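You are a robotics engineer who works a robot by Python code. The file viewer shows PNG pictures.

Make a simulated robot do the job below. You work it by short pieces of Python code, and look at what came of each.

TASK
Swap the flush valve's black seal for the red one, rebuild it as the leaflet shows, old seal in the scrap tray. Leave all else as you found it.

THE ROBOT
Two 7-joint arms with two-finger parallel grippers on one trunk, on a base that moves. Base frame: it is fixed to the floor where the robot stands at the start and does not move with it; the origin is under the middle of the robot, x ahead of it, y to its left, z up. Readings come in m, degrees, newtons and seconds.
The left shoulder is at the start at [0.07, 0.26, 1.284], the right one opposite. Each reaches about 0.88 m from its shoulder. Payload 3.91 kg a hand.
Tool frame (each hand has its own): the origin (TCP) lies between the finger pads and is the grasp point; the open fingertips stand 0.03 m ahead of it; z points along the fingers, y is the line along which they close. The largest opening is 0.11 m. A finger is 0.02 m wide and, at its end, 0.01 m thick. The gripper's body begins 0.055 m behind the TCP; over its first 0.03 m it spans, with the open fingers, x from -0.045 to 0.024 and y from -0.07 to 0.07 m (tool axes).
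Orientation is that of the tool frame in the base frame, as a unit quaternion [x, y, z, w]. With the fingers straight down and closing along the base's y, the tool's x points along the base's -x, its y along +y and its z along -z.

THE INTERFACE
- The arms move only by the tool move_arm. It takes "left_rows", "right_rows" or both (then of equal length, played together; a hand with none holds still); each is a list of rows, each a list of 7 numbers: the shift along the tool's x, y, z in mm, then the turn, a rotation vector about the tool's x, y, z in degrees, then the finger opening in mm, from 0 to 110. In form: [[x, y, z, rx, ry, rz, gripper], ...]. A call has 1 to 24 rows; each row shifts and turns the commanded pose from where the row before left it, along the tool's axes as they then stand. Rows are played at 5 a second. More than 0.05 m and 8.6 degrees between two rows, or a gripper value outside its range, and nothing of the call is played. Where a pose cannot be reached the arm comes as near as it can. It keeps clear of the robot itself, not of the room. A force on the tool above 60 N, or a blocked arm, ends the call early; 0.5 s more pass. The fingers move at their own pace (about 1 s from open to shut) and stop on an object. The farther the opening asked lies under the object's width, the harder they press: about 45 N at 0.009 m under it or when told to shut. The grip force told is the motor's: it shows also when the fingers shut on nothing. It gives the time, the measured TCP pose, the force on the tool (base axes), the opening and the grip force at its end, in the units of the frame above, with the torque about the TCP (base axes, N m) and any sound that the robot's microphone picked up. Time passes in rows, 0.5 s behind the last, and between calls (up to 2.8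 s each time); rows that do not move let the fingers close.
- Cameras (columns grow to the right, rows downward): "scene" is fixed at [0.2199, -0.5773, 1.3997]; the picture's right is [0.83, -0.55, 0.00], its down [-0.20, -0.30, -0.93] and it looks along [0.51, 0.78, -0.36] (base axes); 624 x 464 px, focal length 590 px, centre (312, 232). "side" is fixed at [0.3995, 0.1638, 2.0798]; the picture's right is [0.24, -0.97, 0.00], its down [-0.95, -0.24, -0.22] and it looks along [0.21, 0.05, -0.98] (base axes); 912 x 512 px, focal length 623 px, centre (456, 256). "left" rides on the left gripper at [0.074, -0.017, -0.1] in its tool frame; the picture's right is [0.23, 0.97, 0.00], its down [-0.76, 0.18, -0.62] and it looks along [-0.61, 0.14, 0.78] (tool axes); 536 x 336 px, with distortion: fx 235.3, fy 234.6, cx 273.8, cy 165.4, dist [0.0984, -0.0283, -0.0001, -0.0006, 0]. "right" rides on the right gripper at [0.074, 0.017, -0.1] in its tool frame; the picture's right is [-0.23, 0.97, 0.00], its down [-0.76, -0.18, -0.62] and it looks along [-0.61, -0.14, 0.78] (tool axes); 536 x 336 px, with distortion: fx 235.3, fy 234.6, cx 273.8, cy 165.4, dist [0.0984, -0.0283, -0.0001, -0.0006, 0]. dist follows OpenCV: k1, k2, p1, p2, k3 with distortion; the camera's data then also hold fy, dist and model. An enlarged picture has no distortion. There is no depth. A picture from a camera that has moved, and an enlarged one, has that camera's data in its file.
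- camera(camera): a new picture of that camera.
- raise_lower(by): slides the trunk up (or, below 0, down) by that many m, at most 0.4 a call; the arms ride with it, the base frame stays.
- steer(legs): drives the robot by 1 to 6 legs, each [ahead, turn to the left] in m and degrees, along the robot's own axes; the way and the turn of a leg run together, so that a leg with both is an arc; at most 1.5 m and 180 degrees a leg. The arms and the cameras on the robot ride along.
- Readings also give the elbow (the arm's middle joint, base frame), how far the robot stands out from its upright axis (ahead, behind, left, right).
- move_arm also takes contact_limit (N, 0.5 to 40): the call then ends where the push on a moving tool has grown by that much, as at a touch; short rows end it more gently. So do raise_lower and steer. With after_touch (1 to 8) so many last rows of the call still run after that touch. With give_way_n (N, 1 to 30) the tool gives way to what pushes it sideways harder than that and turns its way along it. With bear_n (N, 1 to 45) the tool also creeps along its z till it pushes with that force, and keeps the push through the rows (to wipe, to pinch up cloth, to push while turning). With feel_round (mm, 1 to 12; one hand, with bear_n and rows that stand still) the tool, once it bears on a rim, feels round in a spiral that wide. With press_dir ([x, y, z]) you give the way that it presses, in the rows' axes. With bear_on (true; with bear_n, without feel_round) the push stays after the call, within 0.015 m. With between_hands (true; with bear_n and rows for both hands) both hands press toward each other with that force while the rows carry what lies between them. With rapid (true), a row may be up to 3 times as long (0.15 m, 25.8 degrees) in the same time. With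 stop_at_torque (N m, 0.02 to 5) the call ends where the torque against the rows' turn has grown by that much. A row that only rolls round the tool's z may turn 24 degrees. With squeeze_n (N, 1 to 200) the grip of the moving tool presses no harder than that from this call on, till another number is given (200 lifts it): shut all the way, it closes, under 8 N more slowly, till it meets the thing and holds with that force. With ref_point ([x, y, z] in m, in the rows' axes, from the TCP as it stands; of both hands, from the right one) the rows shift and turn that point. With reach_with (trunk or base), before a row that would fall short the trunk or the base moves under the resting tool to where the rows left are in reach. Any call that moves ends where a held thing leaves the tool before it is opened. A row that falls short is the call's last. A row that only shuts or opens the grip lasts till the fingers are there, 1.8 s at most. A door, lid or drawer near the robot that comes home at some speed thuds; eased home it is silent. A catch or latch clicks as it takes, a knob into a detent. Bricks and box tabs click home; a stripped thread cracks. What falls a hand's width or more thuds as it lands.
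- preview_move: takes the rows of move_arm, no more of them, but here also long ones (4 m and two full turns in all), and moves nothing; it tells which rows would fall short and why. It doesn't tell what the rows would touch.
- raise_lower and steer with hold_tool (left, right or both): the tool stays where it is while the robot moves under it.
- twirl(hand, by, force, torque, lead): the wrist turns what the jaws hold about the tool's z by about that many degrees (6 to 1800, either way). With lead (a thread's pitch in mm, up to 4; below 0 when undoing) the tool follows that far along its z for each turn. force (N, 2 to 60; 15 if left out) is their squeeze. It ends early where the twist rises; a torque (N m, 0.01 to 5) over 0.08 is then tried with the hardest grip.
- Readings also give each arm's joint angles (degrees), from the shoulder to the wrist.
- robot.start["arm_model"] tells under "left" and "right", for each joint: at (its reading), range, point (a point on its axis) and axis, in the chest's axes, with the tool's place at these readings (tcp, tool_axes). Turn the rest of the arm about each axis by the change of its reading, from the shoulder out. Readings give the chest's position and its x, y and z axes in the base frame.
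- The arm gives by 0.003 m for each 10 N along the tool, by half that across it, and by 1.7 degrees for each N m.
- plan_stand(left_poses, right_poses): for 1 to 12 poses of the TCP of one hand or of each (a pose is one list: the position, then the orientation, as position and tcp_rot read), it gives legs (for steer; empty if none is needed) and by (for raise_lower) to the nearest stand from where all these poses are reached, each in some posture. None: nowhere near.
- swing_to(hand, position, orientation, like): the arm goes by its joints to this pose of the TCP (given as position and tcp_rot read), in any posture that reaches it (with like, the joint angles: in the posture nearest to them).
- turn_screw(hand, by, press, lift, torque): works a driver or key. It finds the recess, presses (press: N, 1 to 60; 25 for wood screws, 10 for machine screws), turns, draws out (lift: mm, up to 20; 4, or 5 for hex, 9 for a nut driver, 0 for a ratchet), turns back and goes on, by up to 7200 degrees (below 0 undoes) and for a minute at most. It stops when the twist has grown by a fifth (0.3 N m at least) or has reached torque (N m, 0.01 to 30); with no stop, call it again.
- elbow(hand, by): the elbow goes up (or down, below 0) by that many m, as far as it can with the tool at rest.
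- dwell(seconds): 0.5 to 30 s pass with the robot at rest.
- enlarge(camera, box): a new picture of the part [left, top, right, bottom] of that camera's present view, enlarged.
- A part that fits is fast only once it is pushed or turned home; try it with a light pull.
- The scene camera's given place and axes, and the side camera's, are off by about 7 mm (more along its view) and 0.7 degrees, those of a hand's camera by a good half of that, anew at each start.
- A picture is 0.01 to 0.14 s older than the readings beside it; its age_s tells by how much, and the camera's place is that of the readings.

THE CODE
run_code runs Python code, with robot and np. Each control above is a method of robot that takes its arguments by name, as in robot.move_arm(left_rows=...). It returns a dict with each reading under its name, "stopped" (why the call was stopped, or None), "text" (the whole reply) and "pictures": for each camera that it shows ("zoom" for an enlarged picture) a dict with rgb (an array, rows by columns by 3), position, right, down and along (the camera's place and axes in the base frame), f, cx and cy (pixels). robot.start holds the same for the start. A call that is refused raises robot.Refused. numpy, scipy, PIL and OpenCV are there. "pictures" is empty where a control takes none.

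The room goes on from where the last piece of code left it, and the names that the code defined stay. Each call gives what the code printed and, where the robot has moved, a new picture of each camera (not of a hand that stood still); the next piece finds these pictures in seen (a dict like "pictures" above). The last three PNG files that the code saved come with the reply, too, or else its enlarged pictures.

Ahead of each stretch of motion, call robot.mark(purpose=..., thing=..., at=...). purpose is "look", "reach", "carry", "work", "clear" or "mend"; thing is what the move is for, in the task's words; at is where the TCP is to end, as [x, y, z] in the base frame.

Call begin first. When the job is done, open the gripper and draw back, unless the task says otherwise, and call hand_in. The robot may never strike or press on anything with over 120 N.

Request:
begin()

```text
The code runs in /workdir/runs/start0.
time: 0.0
left_position: [0.4857, 0.339, 1.2569]
left_tcp_rot: [0.0, 1.0, 0.0, 0.0]
left_ft_force: [0.1, 0.7, -0.8]
left_wrist_torque: [0.03, -0.01, -0.02]
left_gripper_width: 0.1104
left_finger_force: 0.1
left_joint angles: [-31.1, 146.7, 39.0, 105.2, -67.2, 41.5, 148.5]
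left_elbow: [0.2621, 0.4537, 1.5491]
right_position: [0.4409, -0.1216, 1.3257]
right_tcp_rot: [0.0, 1.0, 0.0, 0.0]
right_ft_force: [0.4, -0.5, 0.1]
right_wrist_torque: [-0.01, -0.01, 0.0]
right_gripper_width: 0.1097
right_finger_force: 0.1
right_joint angles: [140.0, 16.7, -102.4, 101.8, -83.6, 47.2, 172.5]
right_elbow: [0.3157, -0.3395, 1.5596]
trunk travel left (down, up): [-0.794, 0.146]
robot x, y, heading: [-0.0016, 0.0018, -0.1]
stands out: [0.54, 0.284, 0.534, 0.402]
chest position: [0.0002, -0.0005, 1.2829]
chest axes: [[1.0, 0.0, -0.0002], [0.0, 1.0, -0.0001], [0.0002, 0.0001, 1.0]]
at 0 s; pictures: scene, right, left, side
```

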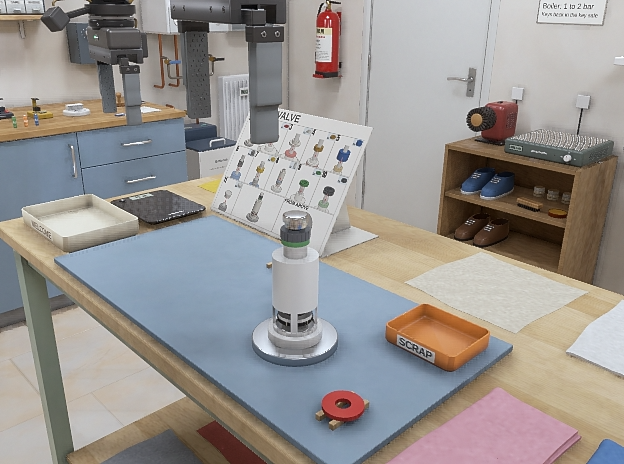

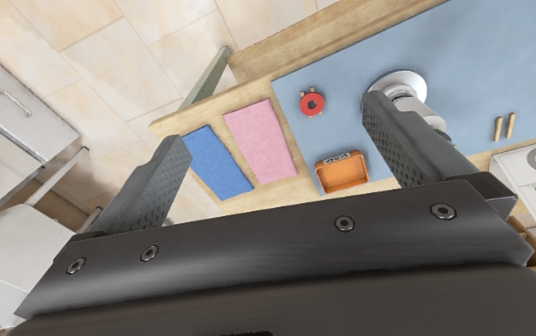

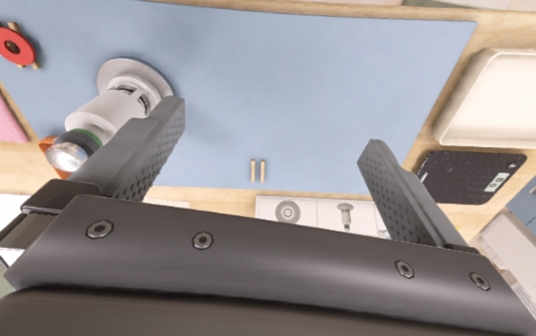

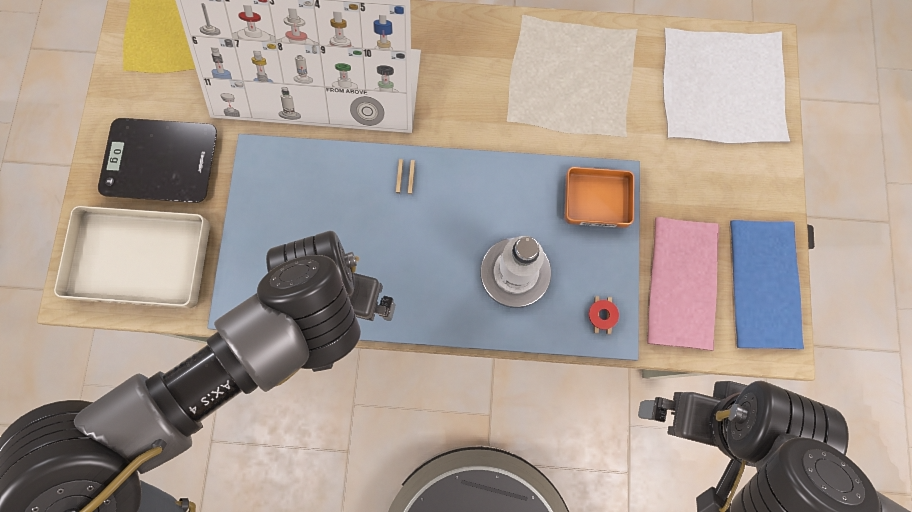

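```python
from PIL import Image
import cv2
def sv(p,name):
    Image.fromarray(p['rgb']).save(name)
r=robot.enlarge(camera='scene',box=[205,100,385,260]); sv(r['pictures']['zoom'],'a.png'); print(r['text'])
r=robot.enlarge(camera='side',box=[170,0,430,140]); sv(r['pictures']['zoom'],'b.png')
r=robot.enlarge(camera='scene',box=[220,200,380,380]); sv(r['pictures']['zoom'],'c.png')
print(robot.start.keys()); print(robot.start['arm_model'])
```

```text
2.90 times; it has an f, cx and cy of its own
dict_keys(['stopped', 'text', 'time', 'left_position', 'left_tcp_rot', 'left_ft_force', 'left_wrist_torque', 'left_gripper_width', 'left_finger_force', 'left_joint angles', 'left_elbow', 'right_position', 'right_tcp_rot', 'right_ft_force', 'right_wrist_torque', 'right_gripper_width', 'right_finger_force', 'right_joint angles', 'right_elbow', 'trunk travel left (down, up)', 'robot x, y, heading', 'stands out', 'chest position', 'chest axes', 'pictures', 'arm_model'])
{'left': {'at': [-31.14, 146.68, 39.05, 105.25, -67.24, 41.47, 148.5], 'range': [[-66.0, 170.0], [-23.0, 147.0], [-147.0, 147.0], [2.0, 144.0], [-84.0, 84.0], [-115.0, 115.0], [-172.0, 172.0]], 'point': [[0.0698, 0.1877, 0.0001], [0.0698, 0.26, 0.0001], [0.1188, 0.3224, 0.0813], [0.2594, 0.4516, 0.2675], [0.4418, 0.3123, 0.2208], [0.4856, 0.3391, 0.1627], [0.4856, 0.3391, 0.1077]], 'axis': [[0.0, -1.0, -0.0001], [0.8559, 0.0, -0.5171], [-0.4321, -0.5493, -0.7153], [0.3187, 0.649, -0.6909], [-0.6387, -0.3915, -0.6624], [-0.5225, 0.8526, -0.0001], [-0.0002, 0.0, 1.0]], 'slides': [False, False, False, False, False, False, False], 'tcp': [0.4856, 0.3392, -0.0273], 'tool_axes': [[-1.0, 0.0, -0.0002], [0.0, 1.0, 0.0], [0.0002, 0.0, -1.0]]}, 'right': {'at': [139.97, 16.66, -102.37, 101.81, -83.65, 47.2, 172.46], 'range': [[-66.0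, 170.0], [-23.0, 147.0], [-147.0, 147.0], [2.0, 144.0], [-84.0, 84.0], [-115.0, 115.0], [-172.0, 172.0]], 'point': [[0.0698, -0.1879, 0.0001], [0.0698, -0.2603, 0.0001], [0.1397, -0.2928, 0.0833], [0.3136, -0.3397, 0.2801], [0.3834, -0.1163, 0.2854], [0.4398, -0.1238, 0.2327], [0.4398, -0.1238, 0.1777]], 'axis': [[0.0, -1.0, -0.0001], [0.7658, 0.0001, -0.6431], [0.6161, -0.2867, 0.7337], [-0.7086, 0.2052, 0.6752], [0.6734, -0.0892, 0.7338], [0.1311, 0.9914, 0.0002], [0.0001, 0.0001, -1.0]], 'slides': [False, False, False, False, False, False, False], 'tcp': [0.4398, -0.1237, 0.0427], 'tool_axes': [[-1.0, -0.0001, -0.0001], [-0.0001, 1.0, 0.0001], [0.0001, 0.0001, -1.0]]}}
at 0 s; pictures: a.png, b.png, c.png
```

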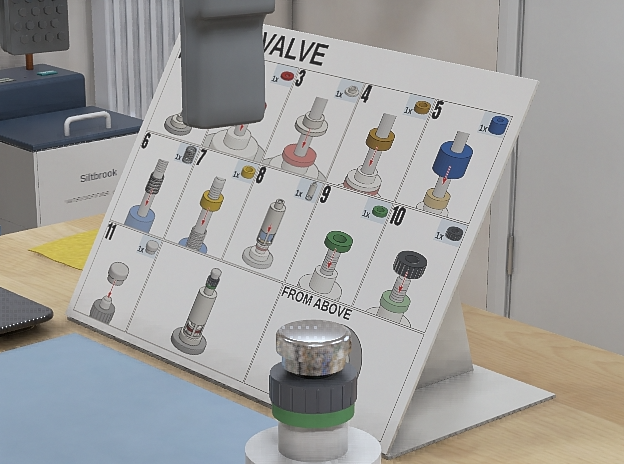

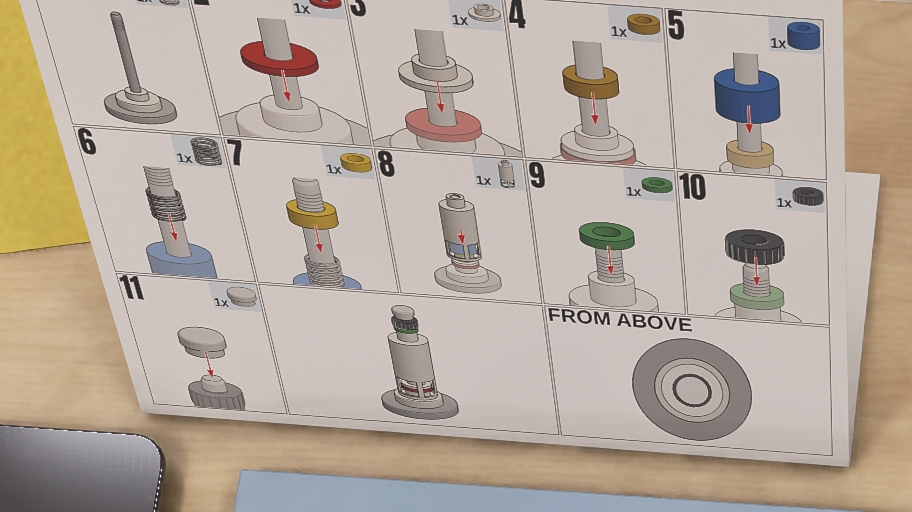

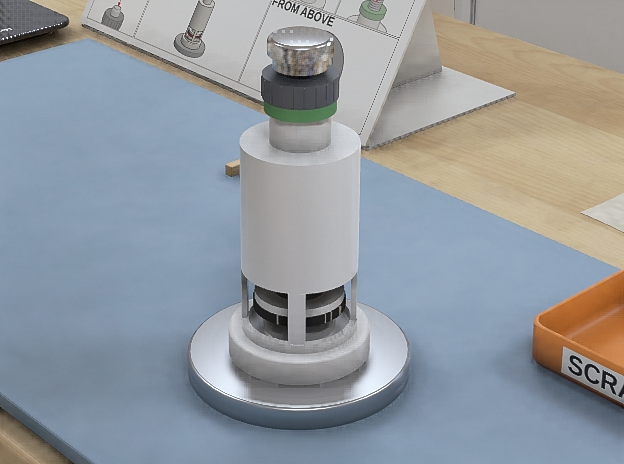

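```python
r=robot.enlarge(camera='side',box=[180,0,310,73]); sv(r['pictures']['zoom'],'a.png'); print(r['text'])
r=robot.enlarge(camera='side',box=[290,0,420,73]); sv(r['pictures']['zoom'],'b.png')
r=robot.enlarge(camera='side',box=[190,50,340,134]); sv(r['pictures']['zoom'],'c.png')
```

```text
7.01 times; it has an f, cx and cy of its own
at 0 s; pictures: a.png, b.png, c.png
```

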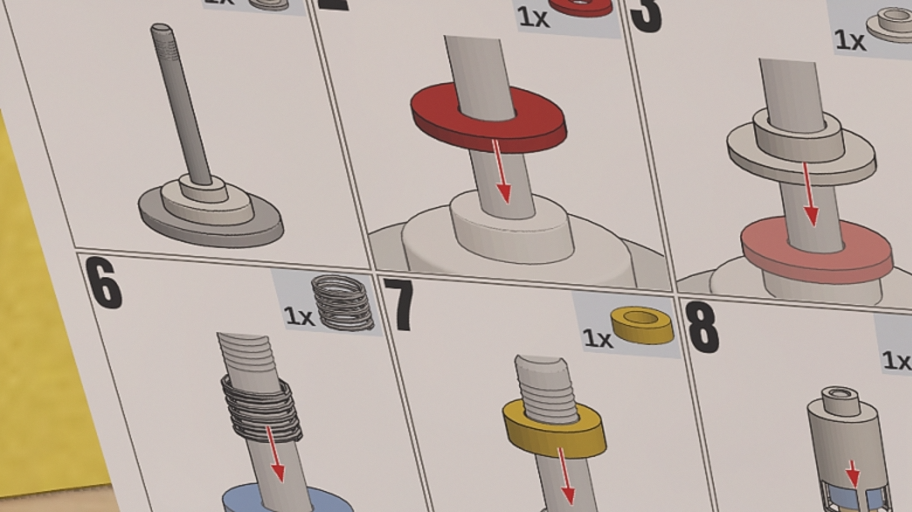

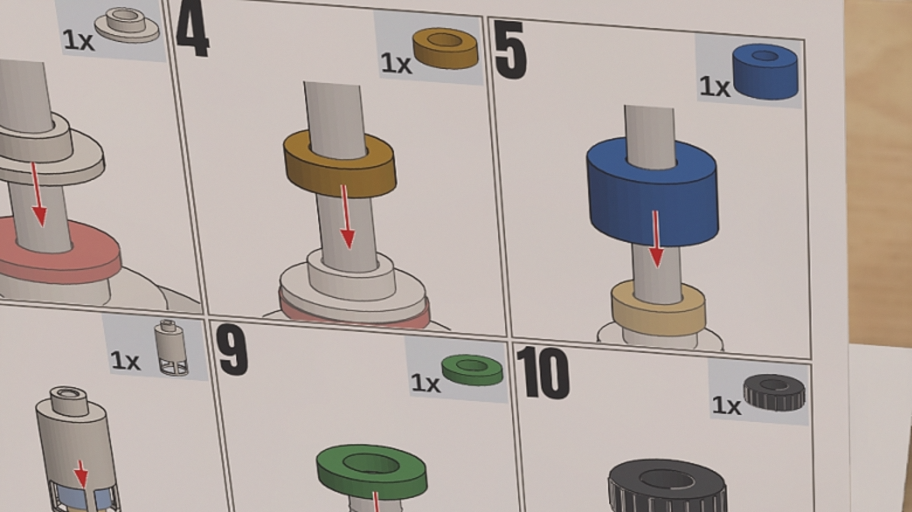

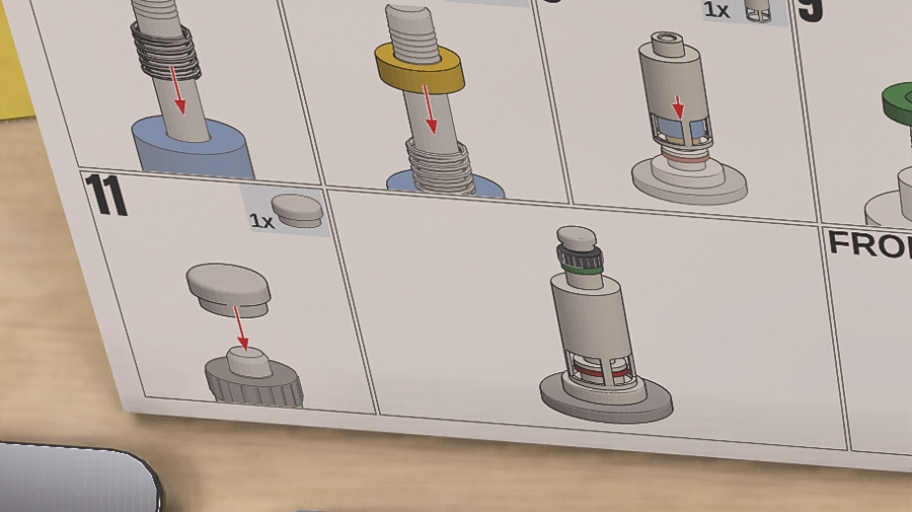

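```python
r=robot.enlarge(camera='scene',box=[255,200,345,270]); sv(r['pictures']['zoom'],'a.png'); print(r['text'])
r=robot.enlarge(camera='scene',box=[245,295,345,370]); sv(r['pictures']['zoom'],'b.png')
r=robot.enlarge(camera='scene',box=[270,115,374,215]); sv(r['pictures']['zoom'],'c.png')
```

```text
6.63 times; it has an f, cx and cy of its own
at 0 s; pictures: a.png, b.png, c.png
```

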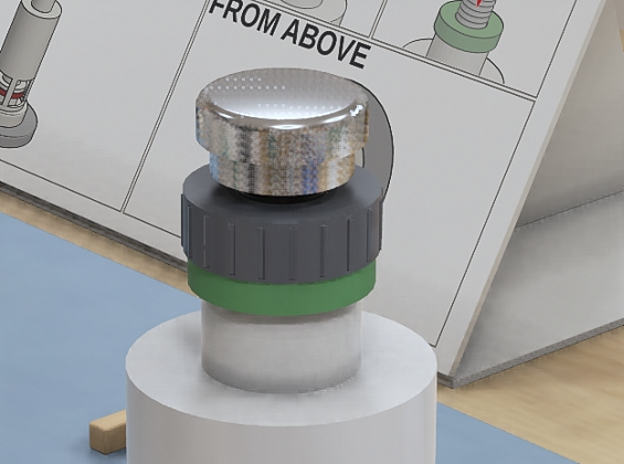

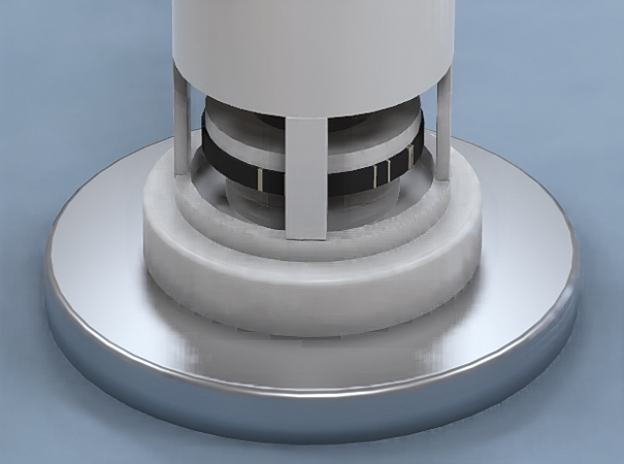

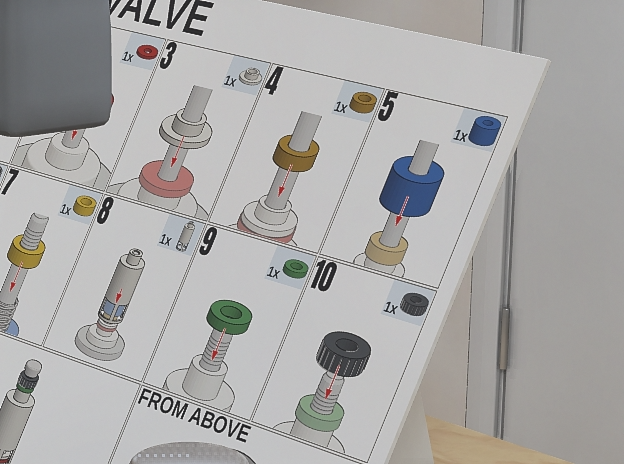

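```python
from scipy.spatial.transform import Rotation as Rot
from scipy.optimize import least_squares
np.set_printoptions(precision=4,suppress=True,linewidth=150)
P0=robot.start['pictures']
for k,p in P0.items():
    print(k,{a:(b if a!='rgb' else b.shape) for a,b in p.items()})
def ray(p,u,v):
    if 'dist' in p and p.get('dist') is not None:
        K=np.array([[p['f'],0,p['cx']],[0,p.get('fy',p['f']),p['cy']],[0,0,1]])
        x,y=cv2.undistortPoints(np.array([[[u,v]]],float),K,np.array(p['dist'],float))[0,0]
    else:
        x=(u-p['cx'])/p['f'];y=(v-p['cy'])/p['f']
    d=x*np.array(p['right'])+y*np.array(p['down'])+np.array(p['along'])
    return np.array(p['position']),d/np.linalg.norm(d)
def onz(p,u,v,z):
    o,d=ray(p,u,v); return o+d*(z-o[2])/d[2]
def tri(*obs):
    A=np.zeros((3,3));b=np.zeros(3);rs=[]
    for p,u,v in obs:
        o,d=ray(p,u,v);M=np.eye(3)-np.outer(d,d);A+=M;b+=M@o;rs.append((o,M))
    X=np.linalg.solve(A,b)
    return X,[round(float(np.linalg.norm(M@(X-o)))*1000,1) for o,M in rs]
def proj(p,X):
    X=np.atleast_2d(X)-np.array(p['position'])
    x=X@np.array(p['right']);y=X@np.array(p['down']);z=X@np.array(p['along'])
    x=x/z;y=y/z
    if 'dist' in p and p.get('dist') is not None:
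        k1,k2,p1,p2,k3=p['dist'];r2=x*x+y*y;s=1+k1*r2+k2*r2*r2+k3*r2**3
        x,y=x*s+2*p1*x*y+p2*(r2+2*x*x),y*s+p1*(r2+2*y*y)+2*p2*x*y
        return np.c_[p['f']*x+p['cx'],p.get('fy',p['f'])*y+p['cy']]
    return np.c_[p['f']*x+p['cx'],p['f']*y+p['cy']]
S,D=P0['scene'],P0['side']
print('button',tri((S,296.5,215),(D,526,249)))
print('seal',tri((S,343,403),(D,604,314)))
print('mat corner',tri((S,513,346),(D,640,161)))
print('mat corner',tri((S,55,258),(D,209,327)))
r=robot.enlarge(camera='side',box=[460,215,660,345]); Z1=r['pictures']['zoom']; sv(Z1,'a.png'); print({a:b for a,b in Z1.items() if a!='rgb'})
r=robot.enlarge(camera='scene',box=[295,370,395,445]); Z2=r['pictures']['zoom']; sv(Z2,'b.png')
r=robot.enlarge(camera='left',box=[30,30,210,190]); Z3=r['pictures']['zoom']; sv(Z3,'c.png'); print({a:b for a,b in Z3.items() if a!='rgb'})
```

```text
scene {'position': array([ 0.2199, -0.5773,  1.3997]), 'right': array([ 0.835 , -0.5503,  0.    ]), 'down': array([-0.1968, -0.2986, -0.9339]), 'along': array([ 0.5139,  0.7797, -0.3576]), 'f': 589.5, 'cx': 312.0, 'cy': 232.0, 'age_s': 0.122, 'rgb': (464, 624, 3)}
right {'position': array([ 0.3666, -0.1066,  1.4285]), 'right': array([0.2264, 0.9741, 0.0003]), 'down': array([ 0.7619, -0.1773,  0.623 ]), 'along': array([ 0.6069, -0.1408, -0.7823]), 'f': 235.3, 'cx': 273.8, 'cy': 165.4, 'fy': 234.6, 'dist': array([ 0.0984, -0.0283, -0.0001, -0.0006,  0.    ]), 'model': 'radial', 'age_s': 0.091, 'rgb': (336, 536, 3)}
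left {'position': array([0.4116, 0.3226, 1.3566]), 'right': array([-0.2269,  0.974 ,  0.0006]), 'down': array([0.7611, 0.1769, 0.624 ]), 'along': array([ 0.6076,  0.1421, -0.7814]), 'f': 235.3, 'cx': 273.8, 'cy': 165.4, 'fy': 234.6, 'dist': array([ 0.0984, -0.0283, -0.0001, -0.0006,  0.    ]), 'model': 'radial', 'age_s': 0.099, 'rgb': (336, 536, 3)}
side {'position': array([0.3995, 0.1638, 2.0798]), 'right': array([ 0.2427, -0.9701,  0.    ]), 'down': array([-0.9466, -0.2368, -0.2186]), 'along': array([ 0.2121,  0.0531, -0.9758]), 'f': 623.0, 'cx': 456.0, 'cy': 256.0, 'age_s': 0.114, 'rgb': (512, 912, 3)}
button (array([0.6469, 0.1112, 1.1161]), [0.2, 0.2])
seal (array([ 0.6084, -0.0674,  0.9166]), [3.4, 3.4])
mat corner (array([ 0.9323, -0.0808,  0.8992]), [3.9, 3.9])
mat corner (array([0.4001, 0.6436, 0.9149]), [8.9, 8.9])
{'position': array([0.3995, 0.1638, 2.0798]), 'right': array([ 0.2427, -0.9701,  0.    ]), 'down': array([-0.9466, -0.2368, -0.2186]), 'along': array([ 0.2121,  0.0531, -0.9758]), 'f': 2453.7, 'cx': 46.4, 'cy': 161.5, 'age_s': 0.114}
{'position': array([0.4116, 0.3226, 1.3566]), 'right': array([-0.2269,  0.974 ,  0.0006]), 'down': array([0.7611, 0.1769, 0.624 ]), 'along': array([ 0.6076,  0.1421, -0.7814]), 'f': 501.1, 'cx': 571.3, 'cy': 279.7, 'age_s': 0.099}
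at 0 s; pictures: a.png, b.png, c.png
```

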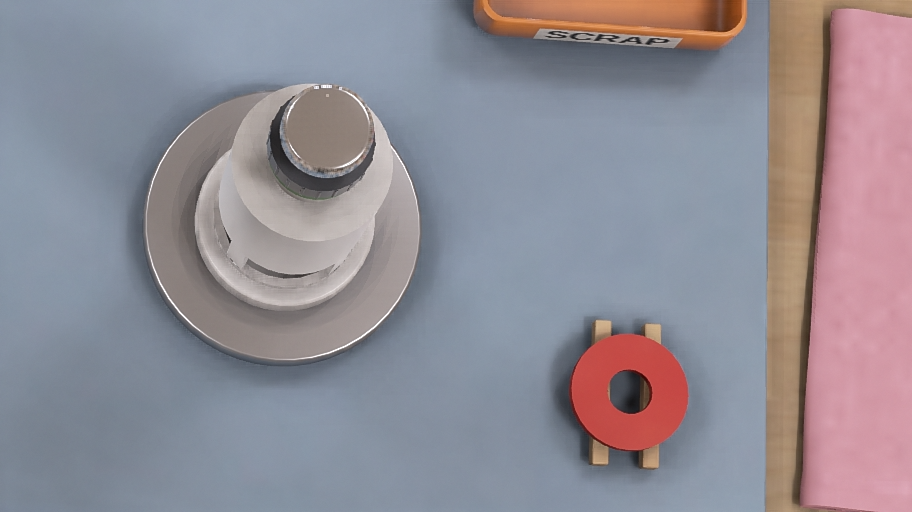

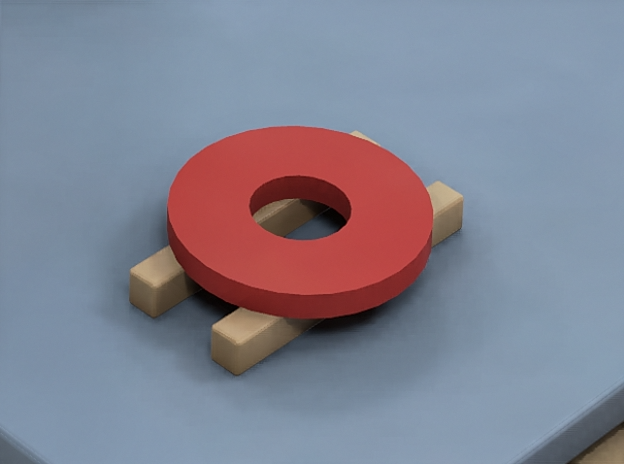

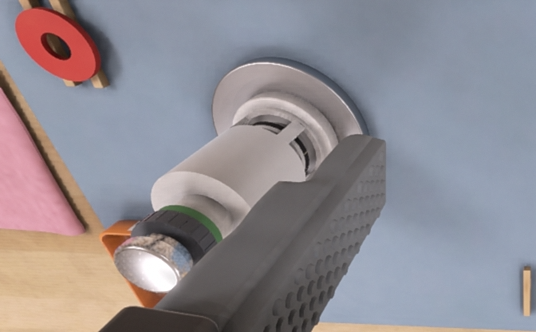

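```python
def zoom(cam,box,name=None):
    p=robot.enlarge(camera=cam,box=box)['pictures']['zoom']
    if name: sv(p,name)
    return p
Z4=zoom('scene',[170,50,304,150],'a.png')
Z5=zoom('scene',[70,50,178,130],'b.png')
Z6=zoom('side',[610,365,762,450],'c.png')
```

```text
at 0 s; pictures: a.png, b.png, c.png
```

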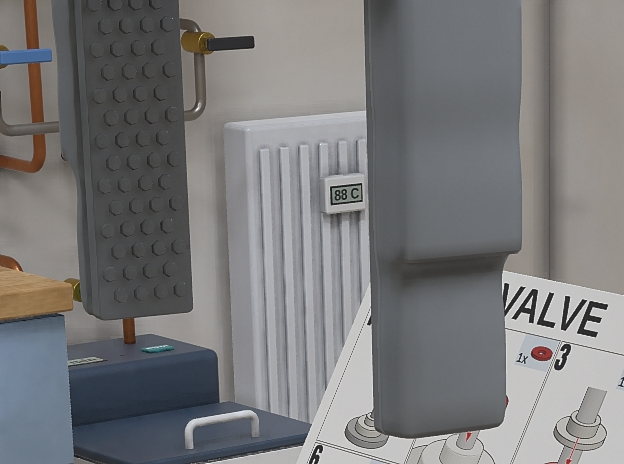

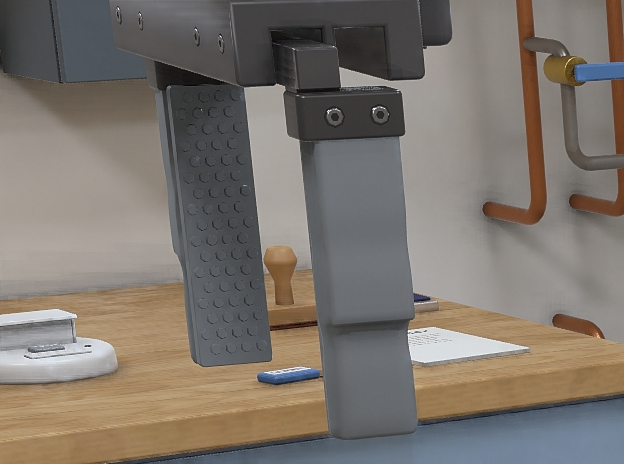

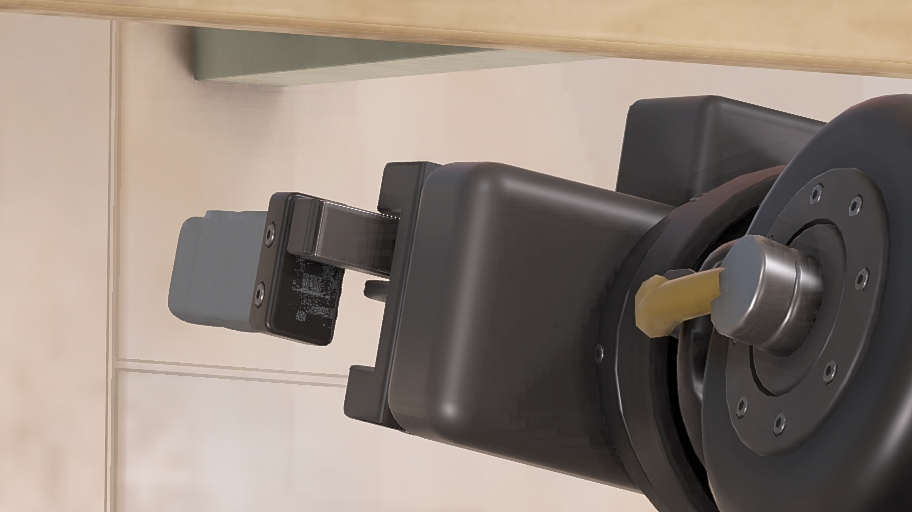

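```python
Z7=zoom('side',[330,130,482,215],'a.png')
Z8=zoom('left',[215,140,305,196],'b.png')
Z9=zoom('right',[265,55,445,168],'c.png')
```

```text
at 0 s; pictures: a.png, b.png, c.png
```

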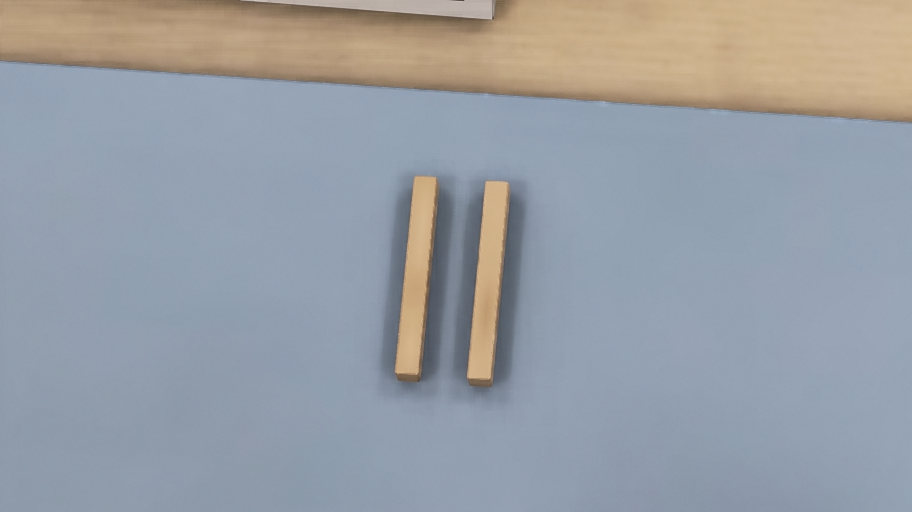

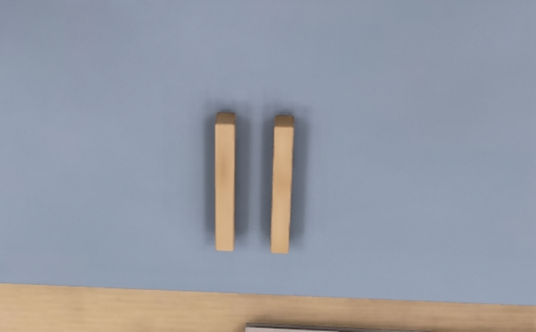

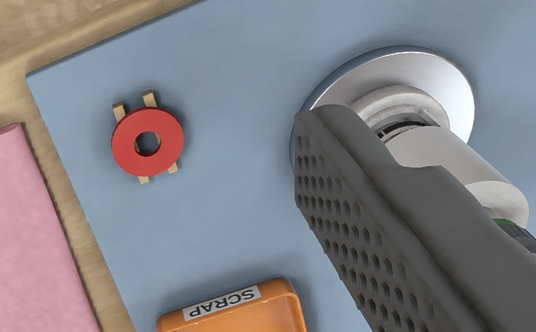

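```python
from PIL import ImageDraw
SZ={'scene':(624,464),'side':(912,512),'left':(536,336),'right':(536,336)}
def undist(cam,u,v):
    p=P0[cam]
    if 'dist' not in p: return u,v
    K=np.array([[p['f'],0,p['cx']],[0,p['fy'],p['cy']],[0,0,1]])
    x,y=cv2.undistortPoints(np.array([[[u,v]]],float),K,np.array(p['dist'],float))[0,0]
    return x*p['f']+p['cx'],y*p['f']+p['cy']
def patch(cam,u,v,zf=6,n=240):
    W,H=SZ[cam];w,h=W/zf,H/zf
    l=min(max(u-w/2,0),W-w);t=min(max(v-h/2,0),H-h)
    p=zoom(cam,[l,t,l+w,t+h])
    base=dict(P0[cam]);base.update({k:p[k] for k in('position','right','down','along')})
    o,d=ray(base,u,v);uv=proj(p,o+d)[0]
    x0=int(round(uv[0]-n/2));y0=int(round(uv[1]-n/2))
    im=np.array(Image.fromarray(p['rgb']).crop((x0,y0,x0+n,y0+n)))
    q=dict(p);q['rgb']=im;q['cx']=p['cx']-x0;q['cy']=p['cy']-y0;q['cam']=cam
    return q
def montage(ps,name,cols=4):
    n=ps[0]['rgb'].shape[0];rows=(len(ps)+cols-1)//cols
    M=Image.new('RGB',(cols*n,rows*n));out=[]
    for i,q in enumerate(ps):
        x,y=(i%cols)*n,(i//cols)*n
        M.paste(Image.fromarray(q['rgb']),(x,y))
        q=dict(q);q['cx']+=x;q['cy']+=y;out.append(q)
    d=ImageDraw.Draw(M)
    for i in range(len(ps)):
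        x,y=(i%cols)*n,(i//cols)*n
        d.rectangle([x,y,x+n,y+n],outline=(255,255,0));d.text((x+3,y+3),str(i),fill=(255,0,0))
    M.save(name);return out
L=[('side',238,135),('side',640,161),('side',639,359),('side',209,327),
   ('scene',212,216),('scene',513,346),('scene',55,258),('left',477,22),
   ('right',271,81),('left',439,196),('side',412,131),('scene',322,257)]
M1=montage([patch(*a) for a in L],'a.png')
L=[('left',178,100),('left',374,142),('right',173,137),('right',373,94)]
M2=montage([patch(*a,n=300) for a in L],'b.png',cols=2)
```

```text
at 0 s; pictures: a.png, b.png
```

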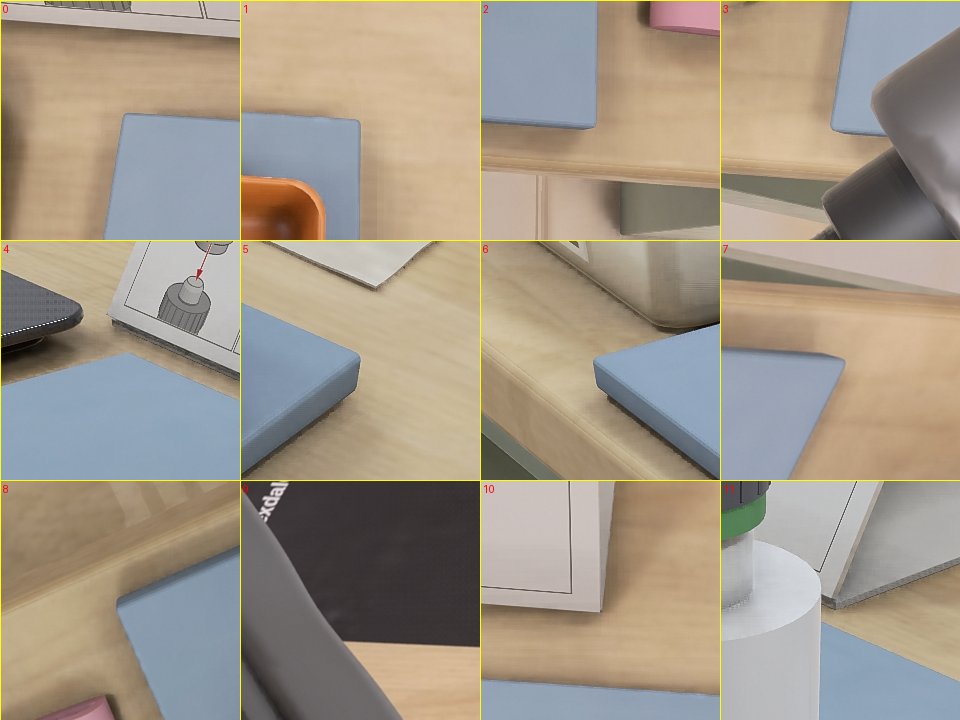

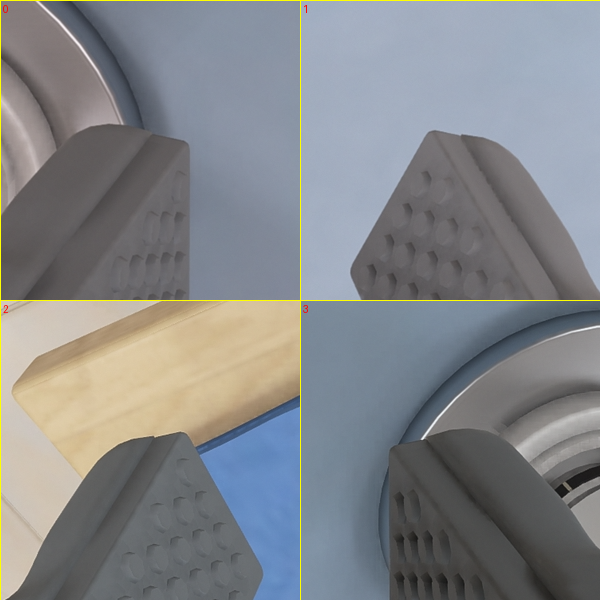

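```python
CAL={c:np.zeros(6) for c in SZ}
def fix(p,cam,cal=None):
    c=(cal or CAL)[cam]
    R=np.c_[p['right'],p['down'],p['along']]
    q=dict(p);q['position']=np.array(p['position'])+R@c[:3]
    R2=R@Rot.from_rotvec(c[3:]).as_matrix()
    q['right'],q['down'],q['along']=R2.T
    return q
st=robot.start
def pose(r,h): return np.array(r[h+'_position']),Rot.from_quat(r[h+'_tcp_rot']).as_matrix()
def tp(r,h,v):
    p,R=pose(r,h);return p+R@np.array(v)
OBS=[] # (name or fixed point, cam, pic, u, v, sigma mm)
def ob(n,cam,p,u,v,s=0.5):
    OBS.append((n,cam,{k:p[k] for k in p if k!='rgb'},u,v,s))
ob('mFL','side',M1[0],124,113);ob('mFR','side',M1[1],360,120);ob('mNR','side',M1[2],596,124);ob('mNL','side',M1[3],831,127)
ob('mFL','scene',M1[4],128,352,1);ob('mFR','scene',M1[5],362,354,1);ob('mNL','scene',M1[6],592,361,1);ob('mNL','left',M1[7],846,362,1);ob('mNR','right',M1[8],116,603,1)
ob('seal','side',Z1,630,391);ob('seal','scene',Z2,300,207.5);ob('seal','left',Z3,56,46,1);ob('seal','right',Z9,147.5,144.5,1)
ob('btn','side',Z1,327,129,1);ob('btn','scene',S,296.5,215,1.5);ob('btn','left',Z3,147,267,2)
ob('r1n','side',Z7,407,373);ob('r1f','side',Z7,425.5,177);ob('r2n','side',Z7,479.5,378);ob('r2f','side',Z7,497,182)
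ob('r1n','left',Z8,284.5,127);ob('r1f','left',Z8,279.5,253);ob('r2n','left',Z8,225,124);ob('r2f','left',Z8,224.5,251)
ob('s1n','side',Z1,599,459);ob('s2n','side',Z1,650,463);ob('s2f','side',Z1,653,324)
ob('s1n','scene',Z2,142,280);ob('s2n','scene',Z2,224,338);ob('s2f','scene',Z2,452,189)
ob('s1n','right',Z9,148,95,1);ob('s2n','right',Z9,118,108,1)
wl=0.055
# fingertip inner edge midpoints
ob(tp(st,'right',[0,wl,.03]),'scene',Z4,146,317,1);ob(tp(st,'right',[0,-wl-.008,.03]),'scene',Z4,447,433,1.5)
ob(tp(st,'left',[0,wl,.03]),'scene',Z5,236,364,1);ob(tp(st,'left',[0,-wl-.008,.03]),'scene',Z5,379,437,1.5)
ob(tp(st,'right',[0,wl+.008,.03]),'side',Z6,175,268,1.5)
ob(tp(st,'left',[.01,-wl,.03]),'left',M2[0],189,140,1);ob(tp(st,'left',[.01,wl,.03]),'left',M2[1],429,130,1);ob(tp(st,'left',[-.01,wl,.03]),'left',M2[1],349,272,1)
ob(tp(st,'right',[.01,-wl,.03]),'right',M2[2],184,431,1);ob(tp(st,'right',[-.01,-wl,.03]),'right',M2[2],265,575,1);ob(tp(st,'right',[.01,wl,.03]),'right',M2[3],389,442,1)
def bundle(verbose=True):
    global CAL,PTS
    names=sorted({o[0] for o in OBS if isinstance(o[0],str)})
    init=[]
    for n in names:
        oo=[(fix(o[2],o[1]),o[3],o[4]) for o in OBS if isinstance(o[0],str) and o[0]==n]
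        init.append(tri(*oo)[0] if len(oo)>1 else onz(*oo[0],0.91))
    cams=list(SZ)
    def unpack(x): return {c:x[6*i:6*i+6] for i,c in enumerate(cams)},{n:x[24+3*i:27+3*i] for i,n in enumerate(names)}
    def res(x):
        cal,pts=unpack(x);r=[]
        for n,cam,p,u,v,s in OBS:
            q=fix(p,cam,cal);X=pts[n] if isinstance(n,str) else n
            dz=(X-q['position'])@q['along']
            r+=list((proj(q,X)[0]-[u,v])*dz/q['f']*1000/s)
        for c in cams:
            k=1 if c in('scene','side') else .55
            r+=list(cal[c][:3]/(np.array([.004,.004,.007])*k))+list(cal[c][3:]/(np.radians(.45)*k))
        z=[pts[n][2] for n in('mFL','mFR','mNL','mNR')];r+=list((np.array(z)-np.mean(z))/.0003)
        z=[pts[n][2] for n in('r1n','r1f','r2n','r2f','s1n','s2n','s2f')];r+=list((np.array(z)-np.mean(z))/.0003)
        return np.array(r)
    sol=least_squares(res,np.r_[np.concatenate([CAL[c] for c in cams]),np.concatenate(init)],x_scale=.001)
    CAL,PTS=unpack(sol.x)
    if verbose:
        for c in cams: print(c,CAL[c][:3]*1000,np.degrees(CAL[c][3:]))
        for n in names: print(n,PTS[n])
        print([(o[0] if isinstance(o[0],str) else 'T',o[1],np.round(sol.fun[2*i:2*i+2]*o[5],1).tolist()) for i,o in enumerate(OBS)])
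bundle()
```

```text
scene [-0.8015 -0.3776 11.0488] [-0.4384  0.6196 -0.4268]
side [ 2.98   -2.517  -0.2316] [-0.0811 -0.1584  0.0101]
left [-3.7829 -1.7124  3.6308] [ 0.237  -0.0206 -0.152 ]
right [ 4.3619 -1.1254  5.1491] [ 0.0309  0.0486 -0.0409]
btn [0.6531 0.1086 1.1081]
mFL [0.7978 0.721  0.8953]
mFR [ 0.9379 -0.0833  0.8953]
mNL [0.4065 0.653  0.8953]
mNR [ 0.547  -0.1518  0.8953]
r1f [0.8216 0.3836 0.904 ]
r1n [0.7537 0.3717 0.904 ]
r2f [0.8258 0.36   0.9041]
r2n [0.7578 0.348  0.904 ]
s1n [ 0.5781 -0.0635  0.9039]
s2f [ 0.6492 -0.076   0.9041]
s2n [ 0.5822 -0.0874  0.904 ]
seal [ 0.6131 -0.07    0.9112]
[('mFL', 'side', [-0.0, 0.0]), ('mFR', 'side', [-0.0, 0.0]), ('mNR', 'side', [-0.2, 0.2]), ('mNL', 'side', [0.1, 0.1]), ('mFL', 'scene', [0.1, 0.3]), ('mFR', 'scene', [0.1, 0.0]), ('mNL', 'scene', [0.3, -0.1]), ('mNL', 'left', [0.6, 0.2]), ('mNR', 'right', [-0.3, 1.0]), ('seal', 'side', [0.0, -0.2]), ('seal', 'scene', [-0.2, 0.1]), ('seal', 'left', [-0.3, 0.4]), ('seal', 'right', [-0.3, -0.6]), ('btn', 'side', [0.6, -0.3]), ('btn', 'scene', [-1.6, 0.5]), ('btn', 'left', [0.5, 1.0]), ('r1n', 'side', [-0.1, 0.1]), ('r1f', 'side', [0.1, -0.1]), ('r2n', 'side', [-0.1, 0.1]), ('r2f', 'side', [0.1, -0.2]), ('r1n', 'left', [-0.1, 0.1]), ('r1f', 'left', [0.1, -0.1]), ('r2n', 'left', [-0.1, 0.1]), ('r2f', 'left', [0.1, -0.2]), ('s1n', 'side', [0.0, 0.4]), ('s2n', 'side', [-0.1, 0.3]), ('s2f', 'side', [0.1, -0.5]), ('s1n', 'scene', [0.3, -0.3]), ('s2n', 'scene', [0.5, -0.4]), ('s2f', 'scene', [-0.4, 0.5]), ('s1n', 'right', [0.4, 0.1]), ('s2n', 'right', [-0.1, -0.6]), ('T', 'scene', [-0.0, 0.1]), ('T', 'scene', [-0.4, 0.1]), ('T', 'scene', [0.1, -0.2]), ('T', 'scene', [-0.9, -0.4]), ('T', 'side', [0.9, -1.5]), ('T', 'left', [0.4, -0.1]), ('T', 'left', [-0.5, -0.6]), ('T',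 'left', [-0.9, -0.0]), ('T', 'right', [0.4, -0.6]), ('T', 'right', [0.5, -0.1]), ('T', 'right', [0.3, 0.5])]
at 0 s; pictures: none, as the robot has not moved
```

```python
def circ(c,r,n=180):
    a=np.linspace(0,2*np.pi,n);return np.c_[c[0]+r*np.cos(a),c[1]+r*np.sin(a),np.full(n,c[2])]
def overlay(p,cam,circles,name,pts=(),sc=1):
    q=fix(p,cam);im=Image.fromarray(p['rgb'])
    if sc!=1: im=im.resize((int(im.width*sc),int(im.height*sc)),Image.BICUBIC)
    d=ImageDraw.Draw(im)
    for c,r in circles:
        for u,v in proj(q,circ(c,r,90))*sc: d.point((u,v),fill=(255,0,255));d.point((u+1,v),fill=(255,0,255))
    for X in pts:
        u,v=proj(q,X)[0]*sc;d.line([u-5,v,u+5,v],fill=(0,255,0));d.line([u,v-5,u,v+5],fill=(0,255,0))
    im.save(name)
def fitcirc(obs,x0,fixz=None,fixr=None):
    # obs: list of (pic,cam,[(u,v)..])
    def res(x):
        r=[];z=x[2] if fixz is None else fixz;rr=x[3] if fixr is None else fixr
        for p,cam,uv in obs:
            q=fix(p,cam)
            for u,v in uv:
                X=onz(q,u,v,z);r.append((np.hypot(*(X[:2]-x[:2]))-rr)*1000)
        r+=[(x[2]-x0[2])*1,(x[3]-x0[3])*1]
        return r
    s=least_squares(res,x0,x_scale=.001);x=s.x.copy()
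    if fixz is not None:x[2]=fixz
    if fixr is not None:x[3]=fixr
    return x,np.round(s.fun[:-2],1)
Za=zoom('scene',[255,200,345,270]);Zb=zoom('scene',[245,295,345,370])
print('housing top',fitcirc([(Za,'scene',[(125,368),(437,368),(282,426),(200,417),(365,417),(165,325),(400,327)]),(Z1,'side',[(230,163),(392,163),(311,241),(253,218),(368,218)])],[.653,.108,1.05,.033]))
print('base top',fitcirc([(Zb,'scene',[(45,255),(580,255),(312,400),(150,370),(480,368)]),(Z1,'side',[(146,222),(420,222),(285,361),(187,322),(381,322)])],[.653,.108,.907,.065]))
print('nut top',fitcirc([(Za,'scene',[(182,194),(381,194),(282,227)]),(Z1,'side',[(267,138),(377,138),(322,192)])],[.653,.108,1.09,.021]))
print('button top',fitcirc([(Za,'scene',[(195,100),(369,100),(282,129),(282,68)]),(Z1,'side',[(279,130),(374,130),(327,175),(327,85)])],[.653,.108,1.108,.018]))
print('seal',fitcirc([(Z2,'scene',[(168,207),(433,207),(300,126),(300,294)]),(Z1,'side',[(571,391),(689,391),(630,333),(630,448)])],[.613,-.07,.911,.028]))
print('sealhole',fitcirc([(Z2,'scene',[(249,207),(351,207),(300,175),(300,240)]),(Z1,'side',[(608,391),(652,391),(630,370),(630,413)])],[.613,-.07,.911,.01]))
V=np.array([.653,.1085])
def zat(p,cam,u,v,r,c=None):
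    # height of the near-side point of a vertical cylinder radius r about c seen at pixel
    c=V if c is None else c
    o,d=ray(fix(p,cam),u,v);n=np.linalg.norm(d[:2]);t=(np.linalg.norm(c-o[:2])-r)/n
    return round(float(o[2]+t*d[2]),4)
def rad(p,cam,u1,u2,v,c=None):
    c=V if c is None else c
    q=fix(p,cam);out=[]
    for u in(u1,u2):
        o,d=ray(q,u,v);e=d[:2]/np.linalg.norm(d[:2]);w=c-o[:2];out.append(e[0]*w[1]-e[1]*w[0])
    return np.round([(out[1]-out[0])/2*1000,(out[0]+out[1])/2*1000],2)
print('r button',rad(Za,'scene',195,369,120),'skirt',rad(Za,'scene',209,356,165),'nut',rad(Za,'scene',182,381,225),'green',rad(Za,'scene',188,375,280),'neck',rad(Za,'scene',202,361,340),'hous',rad(Za,'scene',126,437,420))
print('z button',zat(Za,'scene',282,129,.0185),zat(Za,'scene',282,165,.0185),zat(Za,'scene',282,194,.0155))
print('z nut',zat(Za,'scene',282,227,.021),zat(Za,'scene',282,284,.021),'green',zat(Za,'scene',282,316,.02),'neck',zat(Za,'scene',282,391,.017),zat(Za,'scene',282,426,.033))
print('r seal',rad(Zb,'scene',202,424,135),'ped',rad(Zb,'scene',226,400,190),'ped2',rad(Zb,'scene',143,482,235))
print('z hous bottom',zat(Zb,'scene',312,118,.033),zat(Zb,'scene',312,239,.033),zat(Zb,'scene',312,262,.033),'ret',zat(Zb,'scene',335,150,.026),'seal',zat(Zb,'scene',335,172,.027),zat(Zb,'scene',335,197,.027),'ped2',zat(Zb,'scene',312,288,.041),zat(Zb,'scene',312,337,.041),'base',zat(Zb,'scene',312,400,.065),zat(Zb,'scene',312,443,.065))
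```

```text
housing top (array([0.6532, 0.1094, 1.0459, 0.0347]), array([-0.2,  0.6, -0.6, -0.7,  0.1, -0.9, -0.5,  0.3,  0.2,  0.4,  1.1, -0.1]))
base top (array([0.6529, 0.1089, 0.9084, 0.0672]), array([ 0.2,  0.5,  0.1, -0.5,  0.2, -0.6, -0.6,  0.2,  0.5, -0.2]))
nut top (array([0.6535, 0.1092, 1.0875, 0.0225]), array([-0.6, -0.4,  0.1,  0.4,  0.3,  0.1]))
button top (array([0.6528, 0.109 , 1.1089, 0.0192]), array([-0.9,  0.5,  0.4,  0.5,  0.6, -0.3,  0.2, -0.9]))
seal (array([ 0.6134, -0.07  ,  0.9112,  0.0278]), array([-0.2,  0.1, -0.1, -0.1,  0.5,  0.3, -0.3, -0.1]))
sealhole (array([ 0.6129, -0.0702,  0.9115,  0.0106]), array([-0.2,  0.4,  0.2,  0.1,  0.1, -0.3, -0.5,  0. ]))
r button [18.95  0.22] skirt [16.08  0.33] nut [21.9   0.13] green [20.7   0.13] neck [17.71  0.14] hous [34.89  0.18]
z button 1.1086 1.1004 1.0926
z nut 1.0872 1.0739 green 1.066 neck 1.0469 1.0458
r seal [27.7  -0.16] ped [21.85 -0.17] ped2 [42.75 -0.24]
z hous bottom 0.9649 0.9316 0.9252 ret 0.9522 seal 0.9467 0.9397 ped2 0.9228 0.9091 base 0.9071 0.8951
at 0 s; pictures: 036_zoom.png, 037_zoom.png
```

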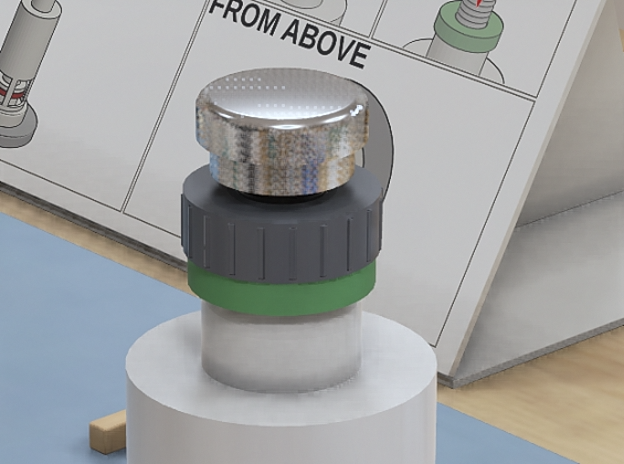

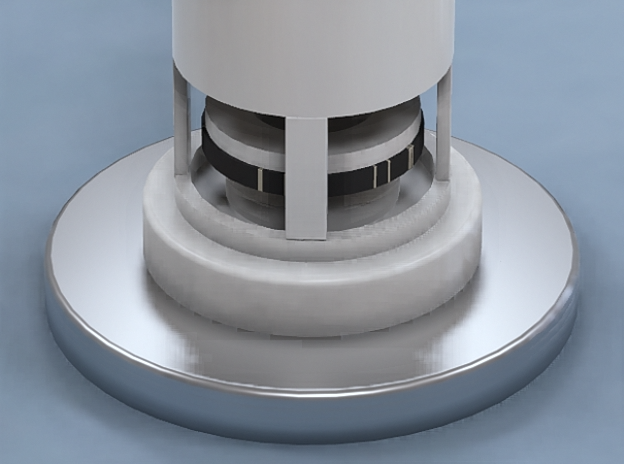

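```python
from scipy.spatial.transform import Slerp
V=np.array([.653,.109]);MAT=.895
LAST=robot.start
def Rt(psi,pitch):
    # heading psi, pitch below level (90 = straight down, camera toward heading)
    a,b=np.radians(psi),np.radians(pitch)
    z=np.array([np.cos(b)*np.cos(a),np.cos(b)*np.sin(a),-np.sin(b)]);x=np.array([np.sin(b)*np.cos(a),np.sin(b)*np.sin(a),np.cos(b)])
    return np.c_[x,np.cross(z,x),z]
MA=np.radians(9.9)
def mat(u,v): return np.array([.547+u*np.cos(MA)-v*np.sin(MA),-.1518+u*np.sin(MA)+v*np.cos(MA)])
def P3(xy,z): return np.array([xy[0],xy[1],z])
def rows_from(poses,p,R):
    rows=[]
    for q,Q,g in poses:
        rows.append([*(R.T@(q-p)*1000),*np.degrees(Rot.from_matrix(R.T@Q).as_rotvec()),float(g)]);p,R=q,Q
    return [[float(x) for x in r] for r in rows]
GR={'left':110.,'right':110.}
def plan(h,wps,start=None,g0=None,rot=8.0,ease=True):
    # wps: (pos,R,grip,step_mm[,blend_m]) ; returns list of poses
    p,R=start or pose(LAST,h);g=GR[h] if g0 is None else g0
    K=[(p,R,g,None,0)]+[(np.array(w[0],float),w[1],w[2],w[3],w[4] if len(w)>4 else 0) for w in wps]
    n=len(K)-1;Ls=[max(np.linalg.norm(K[i+1][0]-K[i][0]),1e-6) for i in range(n)]
    sl=Slerp(np.arange(n+1),Rot.from_matrix([k[1] for k in K]))
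    ss=np.linspace(0,n,200*n+1);kp=np.array([k[0] for k in K])
    pos=np.c_[[np.interp(ss,np.arange(n+1),kp[:,j]) for j in range(3)]].T
    for i in range(1,n):
        b=K[i][4]
        if b>0:
            a1=min(b/Ls[i-1],.5);a2=min(b/Ls[i],.5);A=kp[i]+(kp[i-1]-kp[i])*a1;B=kp[i]+(kp[i+1]-kp[i])*a2
            m=(ss>=i-a1)&(ss<=i+a2);t=np.where(ss[m]<i,.5*(ss[m]-(i-a1))/a1,.5+.5*(ss[m]-i)/a2)[:,None]
            pos[m]=(1-t)**2*A+2*t*(1-t)*kp[i]+t**2*B
    Rs=sl(ss);gs=np.interp(ss,np.arange(n+1),[k[2] for k in K])
    seg=np.minimum(ss[:-1].astype(int),n-1);vm=np.array([K[i+1][3] for i in seg])/1000
    ds=np.linalg.norm(np.diff(pos,axis=0),axis=1);S_=np.r_[0,np.cumsum(ds)];sm=(S_[1:]+S_[:-1])/2
    if ease:
        acc=.022 # m per row^2
        vm=np.minimum(vm,np.sqrt(2*acc*sm+.006**2));vm=np.minimum(vm,np.sqrt(2*acc*(S_[-1]-sm)+.004**2))
        for i in range(1,len(vm)): vm[i]=min(vm[i],np.sqrt(vm[i-1]**2+2*acc*ds[i]))
        for i in range(len(vm)-2,-1,-1): vm[i]=min(vm[i],np.sqrt(vm[i+1]**2+2*acc*ds[i]))
    da=np.degrees((Rs[:-1].inv()*Rs[1:]).magnitude())
    T=np.r_[0,np.cumsum(np.maximum(ds/vm,da/rot)+1e-9)];N=max(1,int(np.ceil(T[-1]-1e-3)))
    s=np.interp(np.linspace(0,T[-1],N+1)[1:],T,ss)
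    return [(np.array([np.interp(x,ss,pos[:,j]) for j in range(3)]),sl(min(x,n)).as_matrix(),np.interp(x,ss,gs)) for x in s]
def show(r,h):
    p,R=pose(r,h);z=R[:,2]
    print(f"t={r['time']:.1f} {h} p={p} pitch={np.degrees(np.arcsin(-z[2])):.2f} head={np.degrees(np.arctan2(R[0,1],-R[1,1])):.1f} roll={np.degrees(np.arcsin(R[2,1])):.2f} F={r[h+'_ft_force']} T={r[h+'_wrist_torque']} w={r[h+'_gripper_width']} gf={r[h+'_finger_force']} stop={r['stopped']}")
    print('   j',r[h+'_joint angles'],'elbow',r[h+'_elbow'],'chest',r['chest position'],{k:r[k] for k in r if 'sound' in k or 'heard' in k})
def play(h,rows,**kw):
    global LAST
    for i in range(0,len(rows),24):
        LAST=robot.move_arm(**{h+'_rows':rows[i:i+24]},**kw);GR[h]=rows[i:i+24][-1][6]
        if LAST['stopped']: print('STOP',LAST['text']);break
    show(LAST,h);return LAST
def go(h,wps,rot=8.0,**kw):
    return play(h,rows_from(plan(h,wps,rot=rot),*pose(LAST,h)),**kw)
def prev(h,poses):
    r=robot.preview_move(**{h+'_rows':rows_from([(p,R,60) for p,R in poses],*pose(LAST,h))});print(r['text'])
def fk(h,q):
    m=robot.start['arm_model'][h];T=np.eye(4);pts=[]
    for i in range(7):
        a=np.array(m['axis'][i]);c=np.array(m['point'][i]);pts.append((T@np.r_[c,1])[:3])
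        Ri=Rot.from_rotvec(a/np.linalg.norm(a)*np.radians(q[i]-m['at'][i])).as_matrix();Ti=np.eye(4);Ti[:3,:3]=Ri;Ti[:3,3]=c-Ri@c;T=T@Ti
    ch=np.array([0,0,1.283])
    return (T@np.r_[m['tcp'],1])[:3]+ch,T[:3,:3]@np.array(m['tool_axes']).T,np.array(pts)+ch
def ik(h,p,R,q0):
    m=robot.start['arm_model'][h];lo,hi=np.array(m['range']).T
    def res(q):
        a,A,_=fk(h,q);return np.r_[(a-p)*1000,np.degrees(Rot.from_matrix(A.T@R).as_rotvec())*3,(q-q0)*.003]
    s=least_squares(res,np.clip(q0,lo+.01,hi-.01),bounds=(lo,hi));return s.x,np.linalg.norm(s.fun[:6])
q=np.array(st['left_joint angles'])
for psi in(180,135,90,45,0):
    q,e=ik('left',P3(V,1.126),Rt(psi,90),q);print(psi,q.round(0),round(e,1))
q=np.array(st['left_joint angles'])
for psi in(180,-135,-90,-45,0):
    q,e=ik('left',P3(V,1.126),Rt(psi,90),q);print(psi,q.round(0),round(e,1))
```

```text
180 [-66. 147.  67.  98. -49.  13. 161.] 110.5
135 [-66. 147.  67.  98. -49.  13. 116.] 110.4
90 [-66. 147.  67.  98. -49.  13.  71.] 110.4
45 [-66. 147.  67.  98. -49.  13.  26.] 110.4
0 [-66. 147.  67.  98. -49.  13. -19.] 110.4
180 [-66. 147.  67.  98. -49.  13. 161.] 110.5
-135 [-66. 147.  67.  91. -53.  19. 172.] 143.7
-90 [-66. 147.  71.  77. -68.  32. 172.] 236.3
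-45 [-66. 147.  68.  59. -84.  52. 172.] 332.5
0 [-66. 147.  44.  52. -84.  89. 172.] 428.9
at 0 s; pictures: none, as the robot has not moved
```

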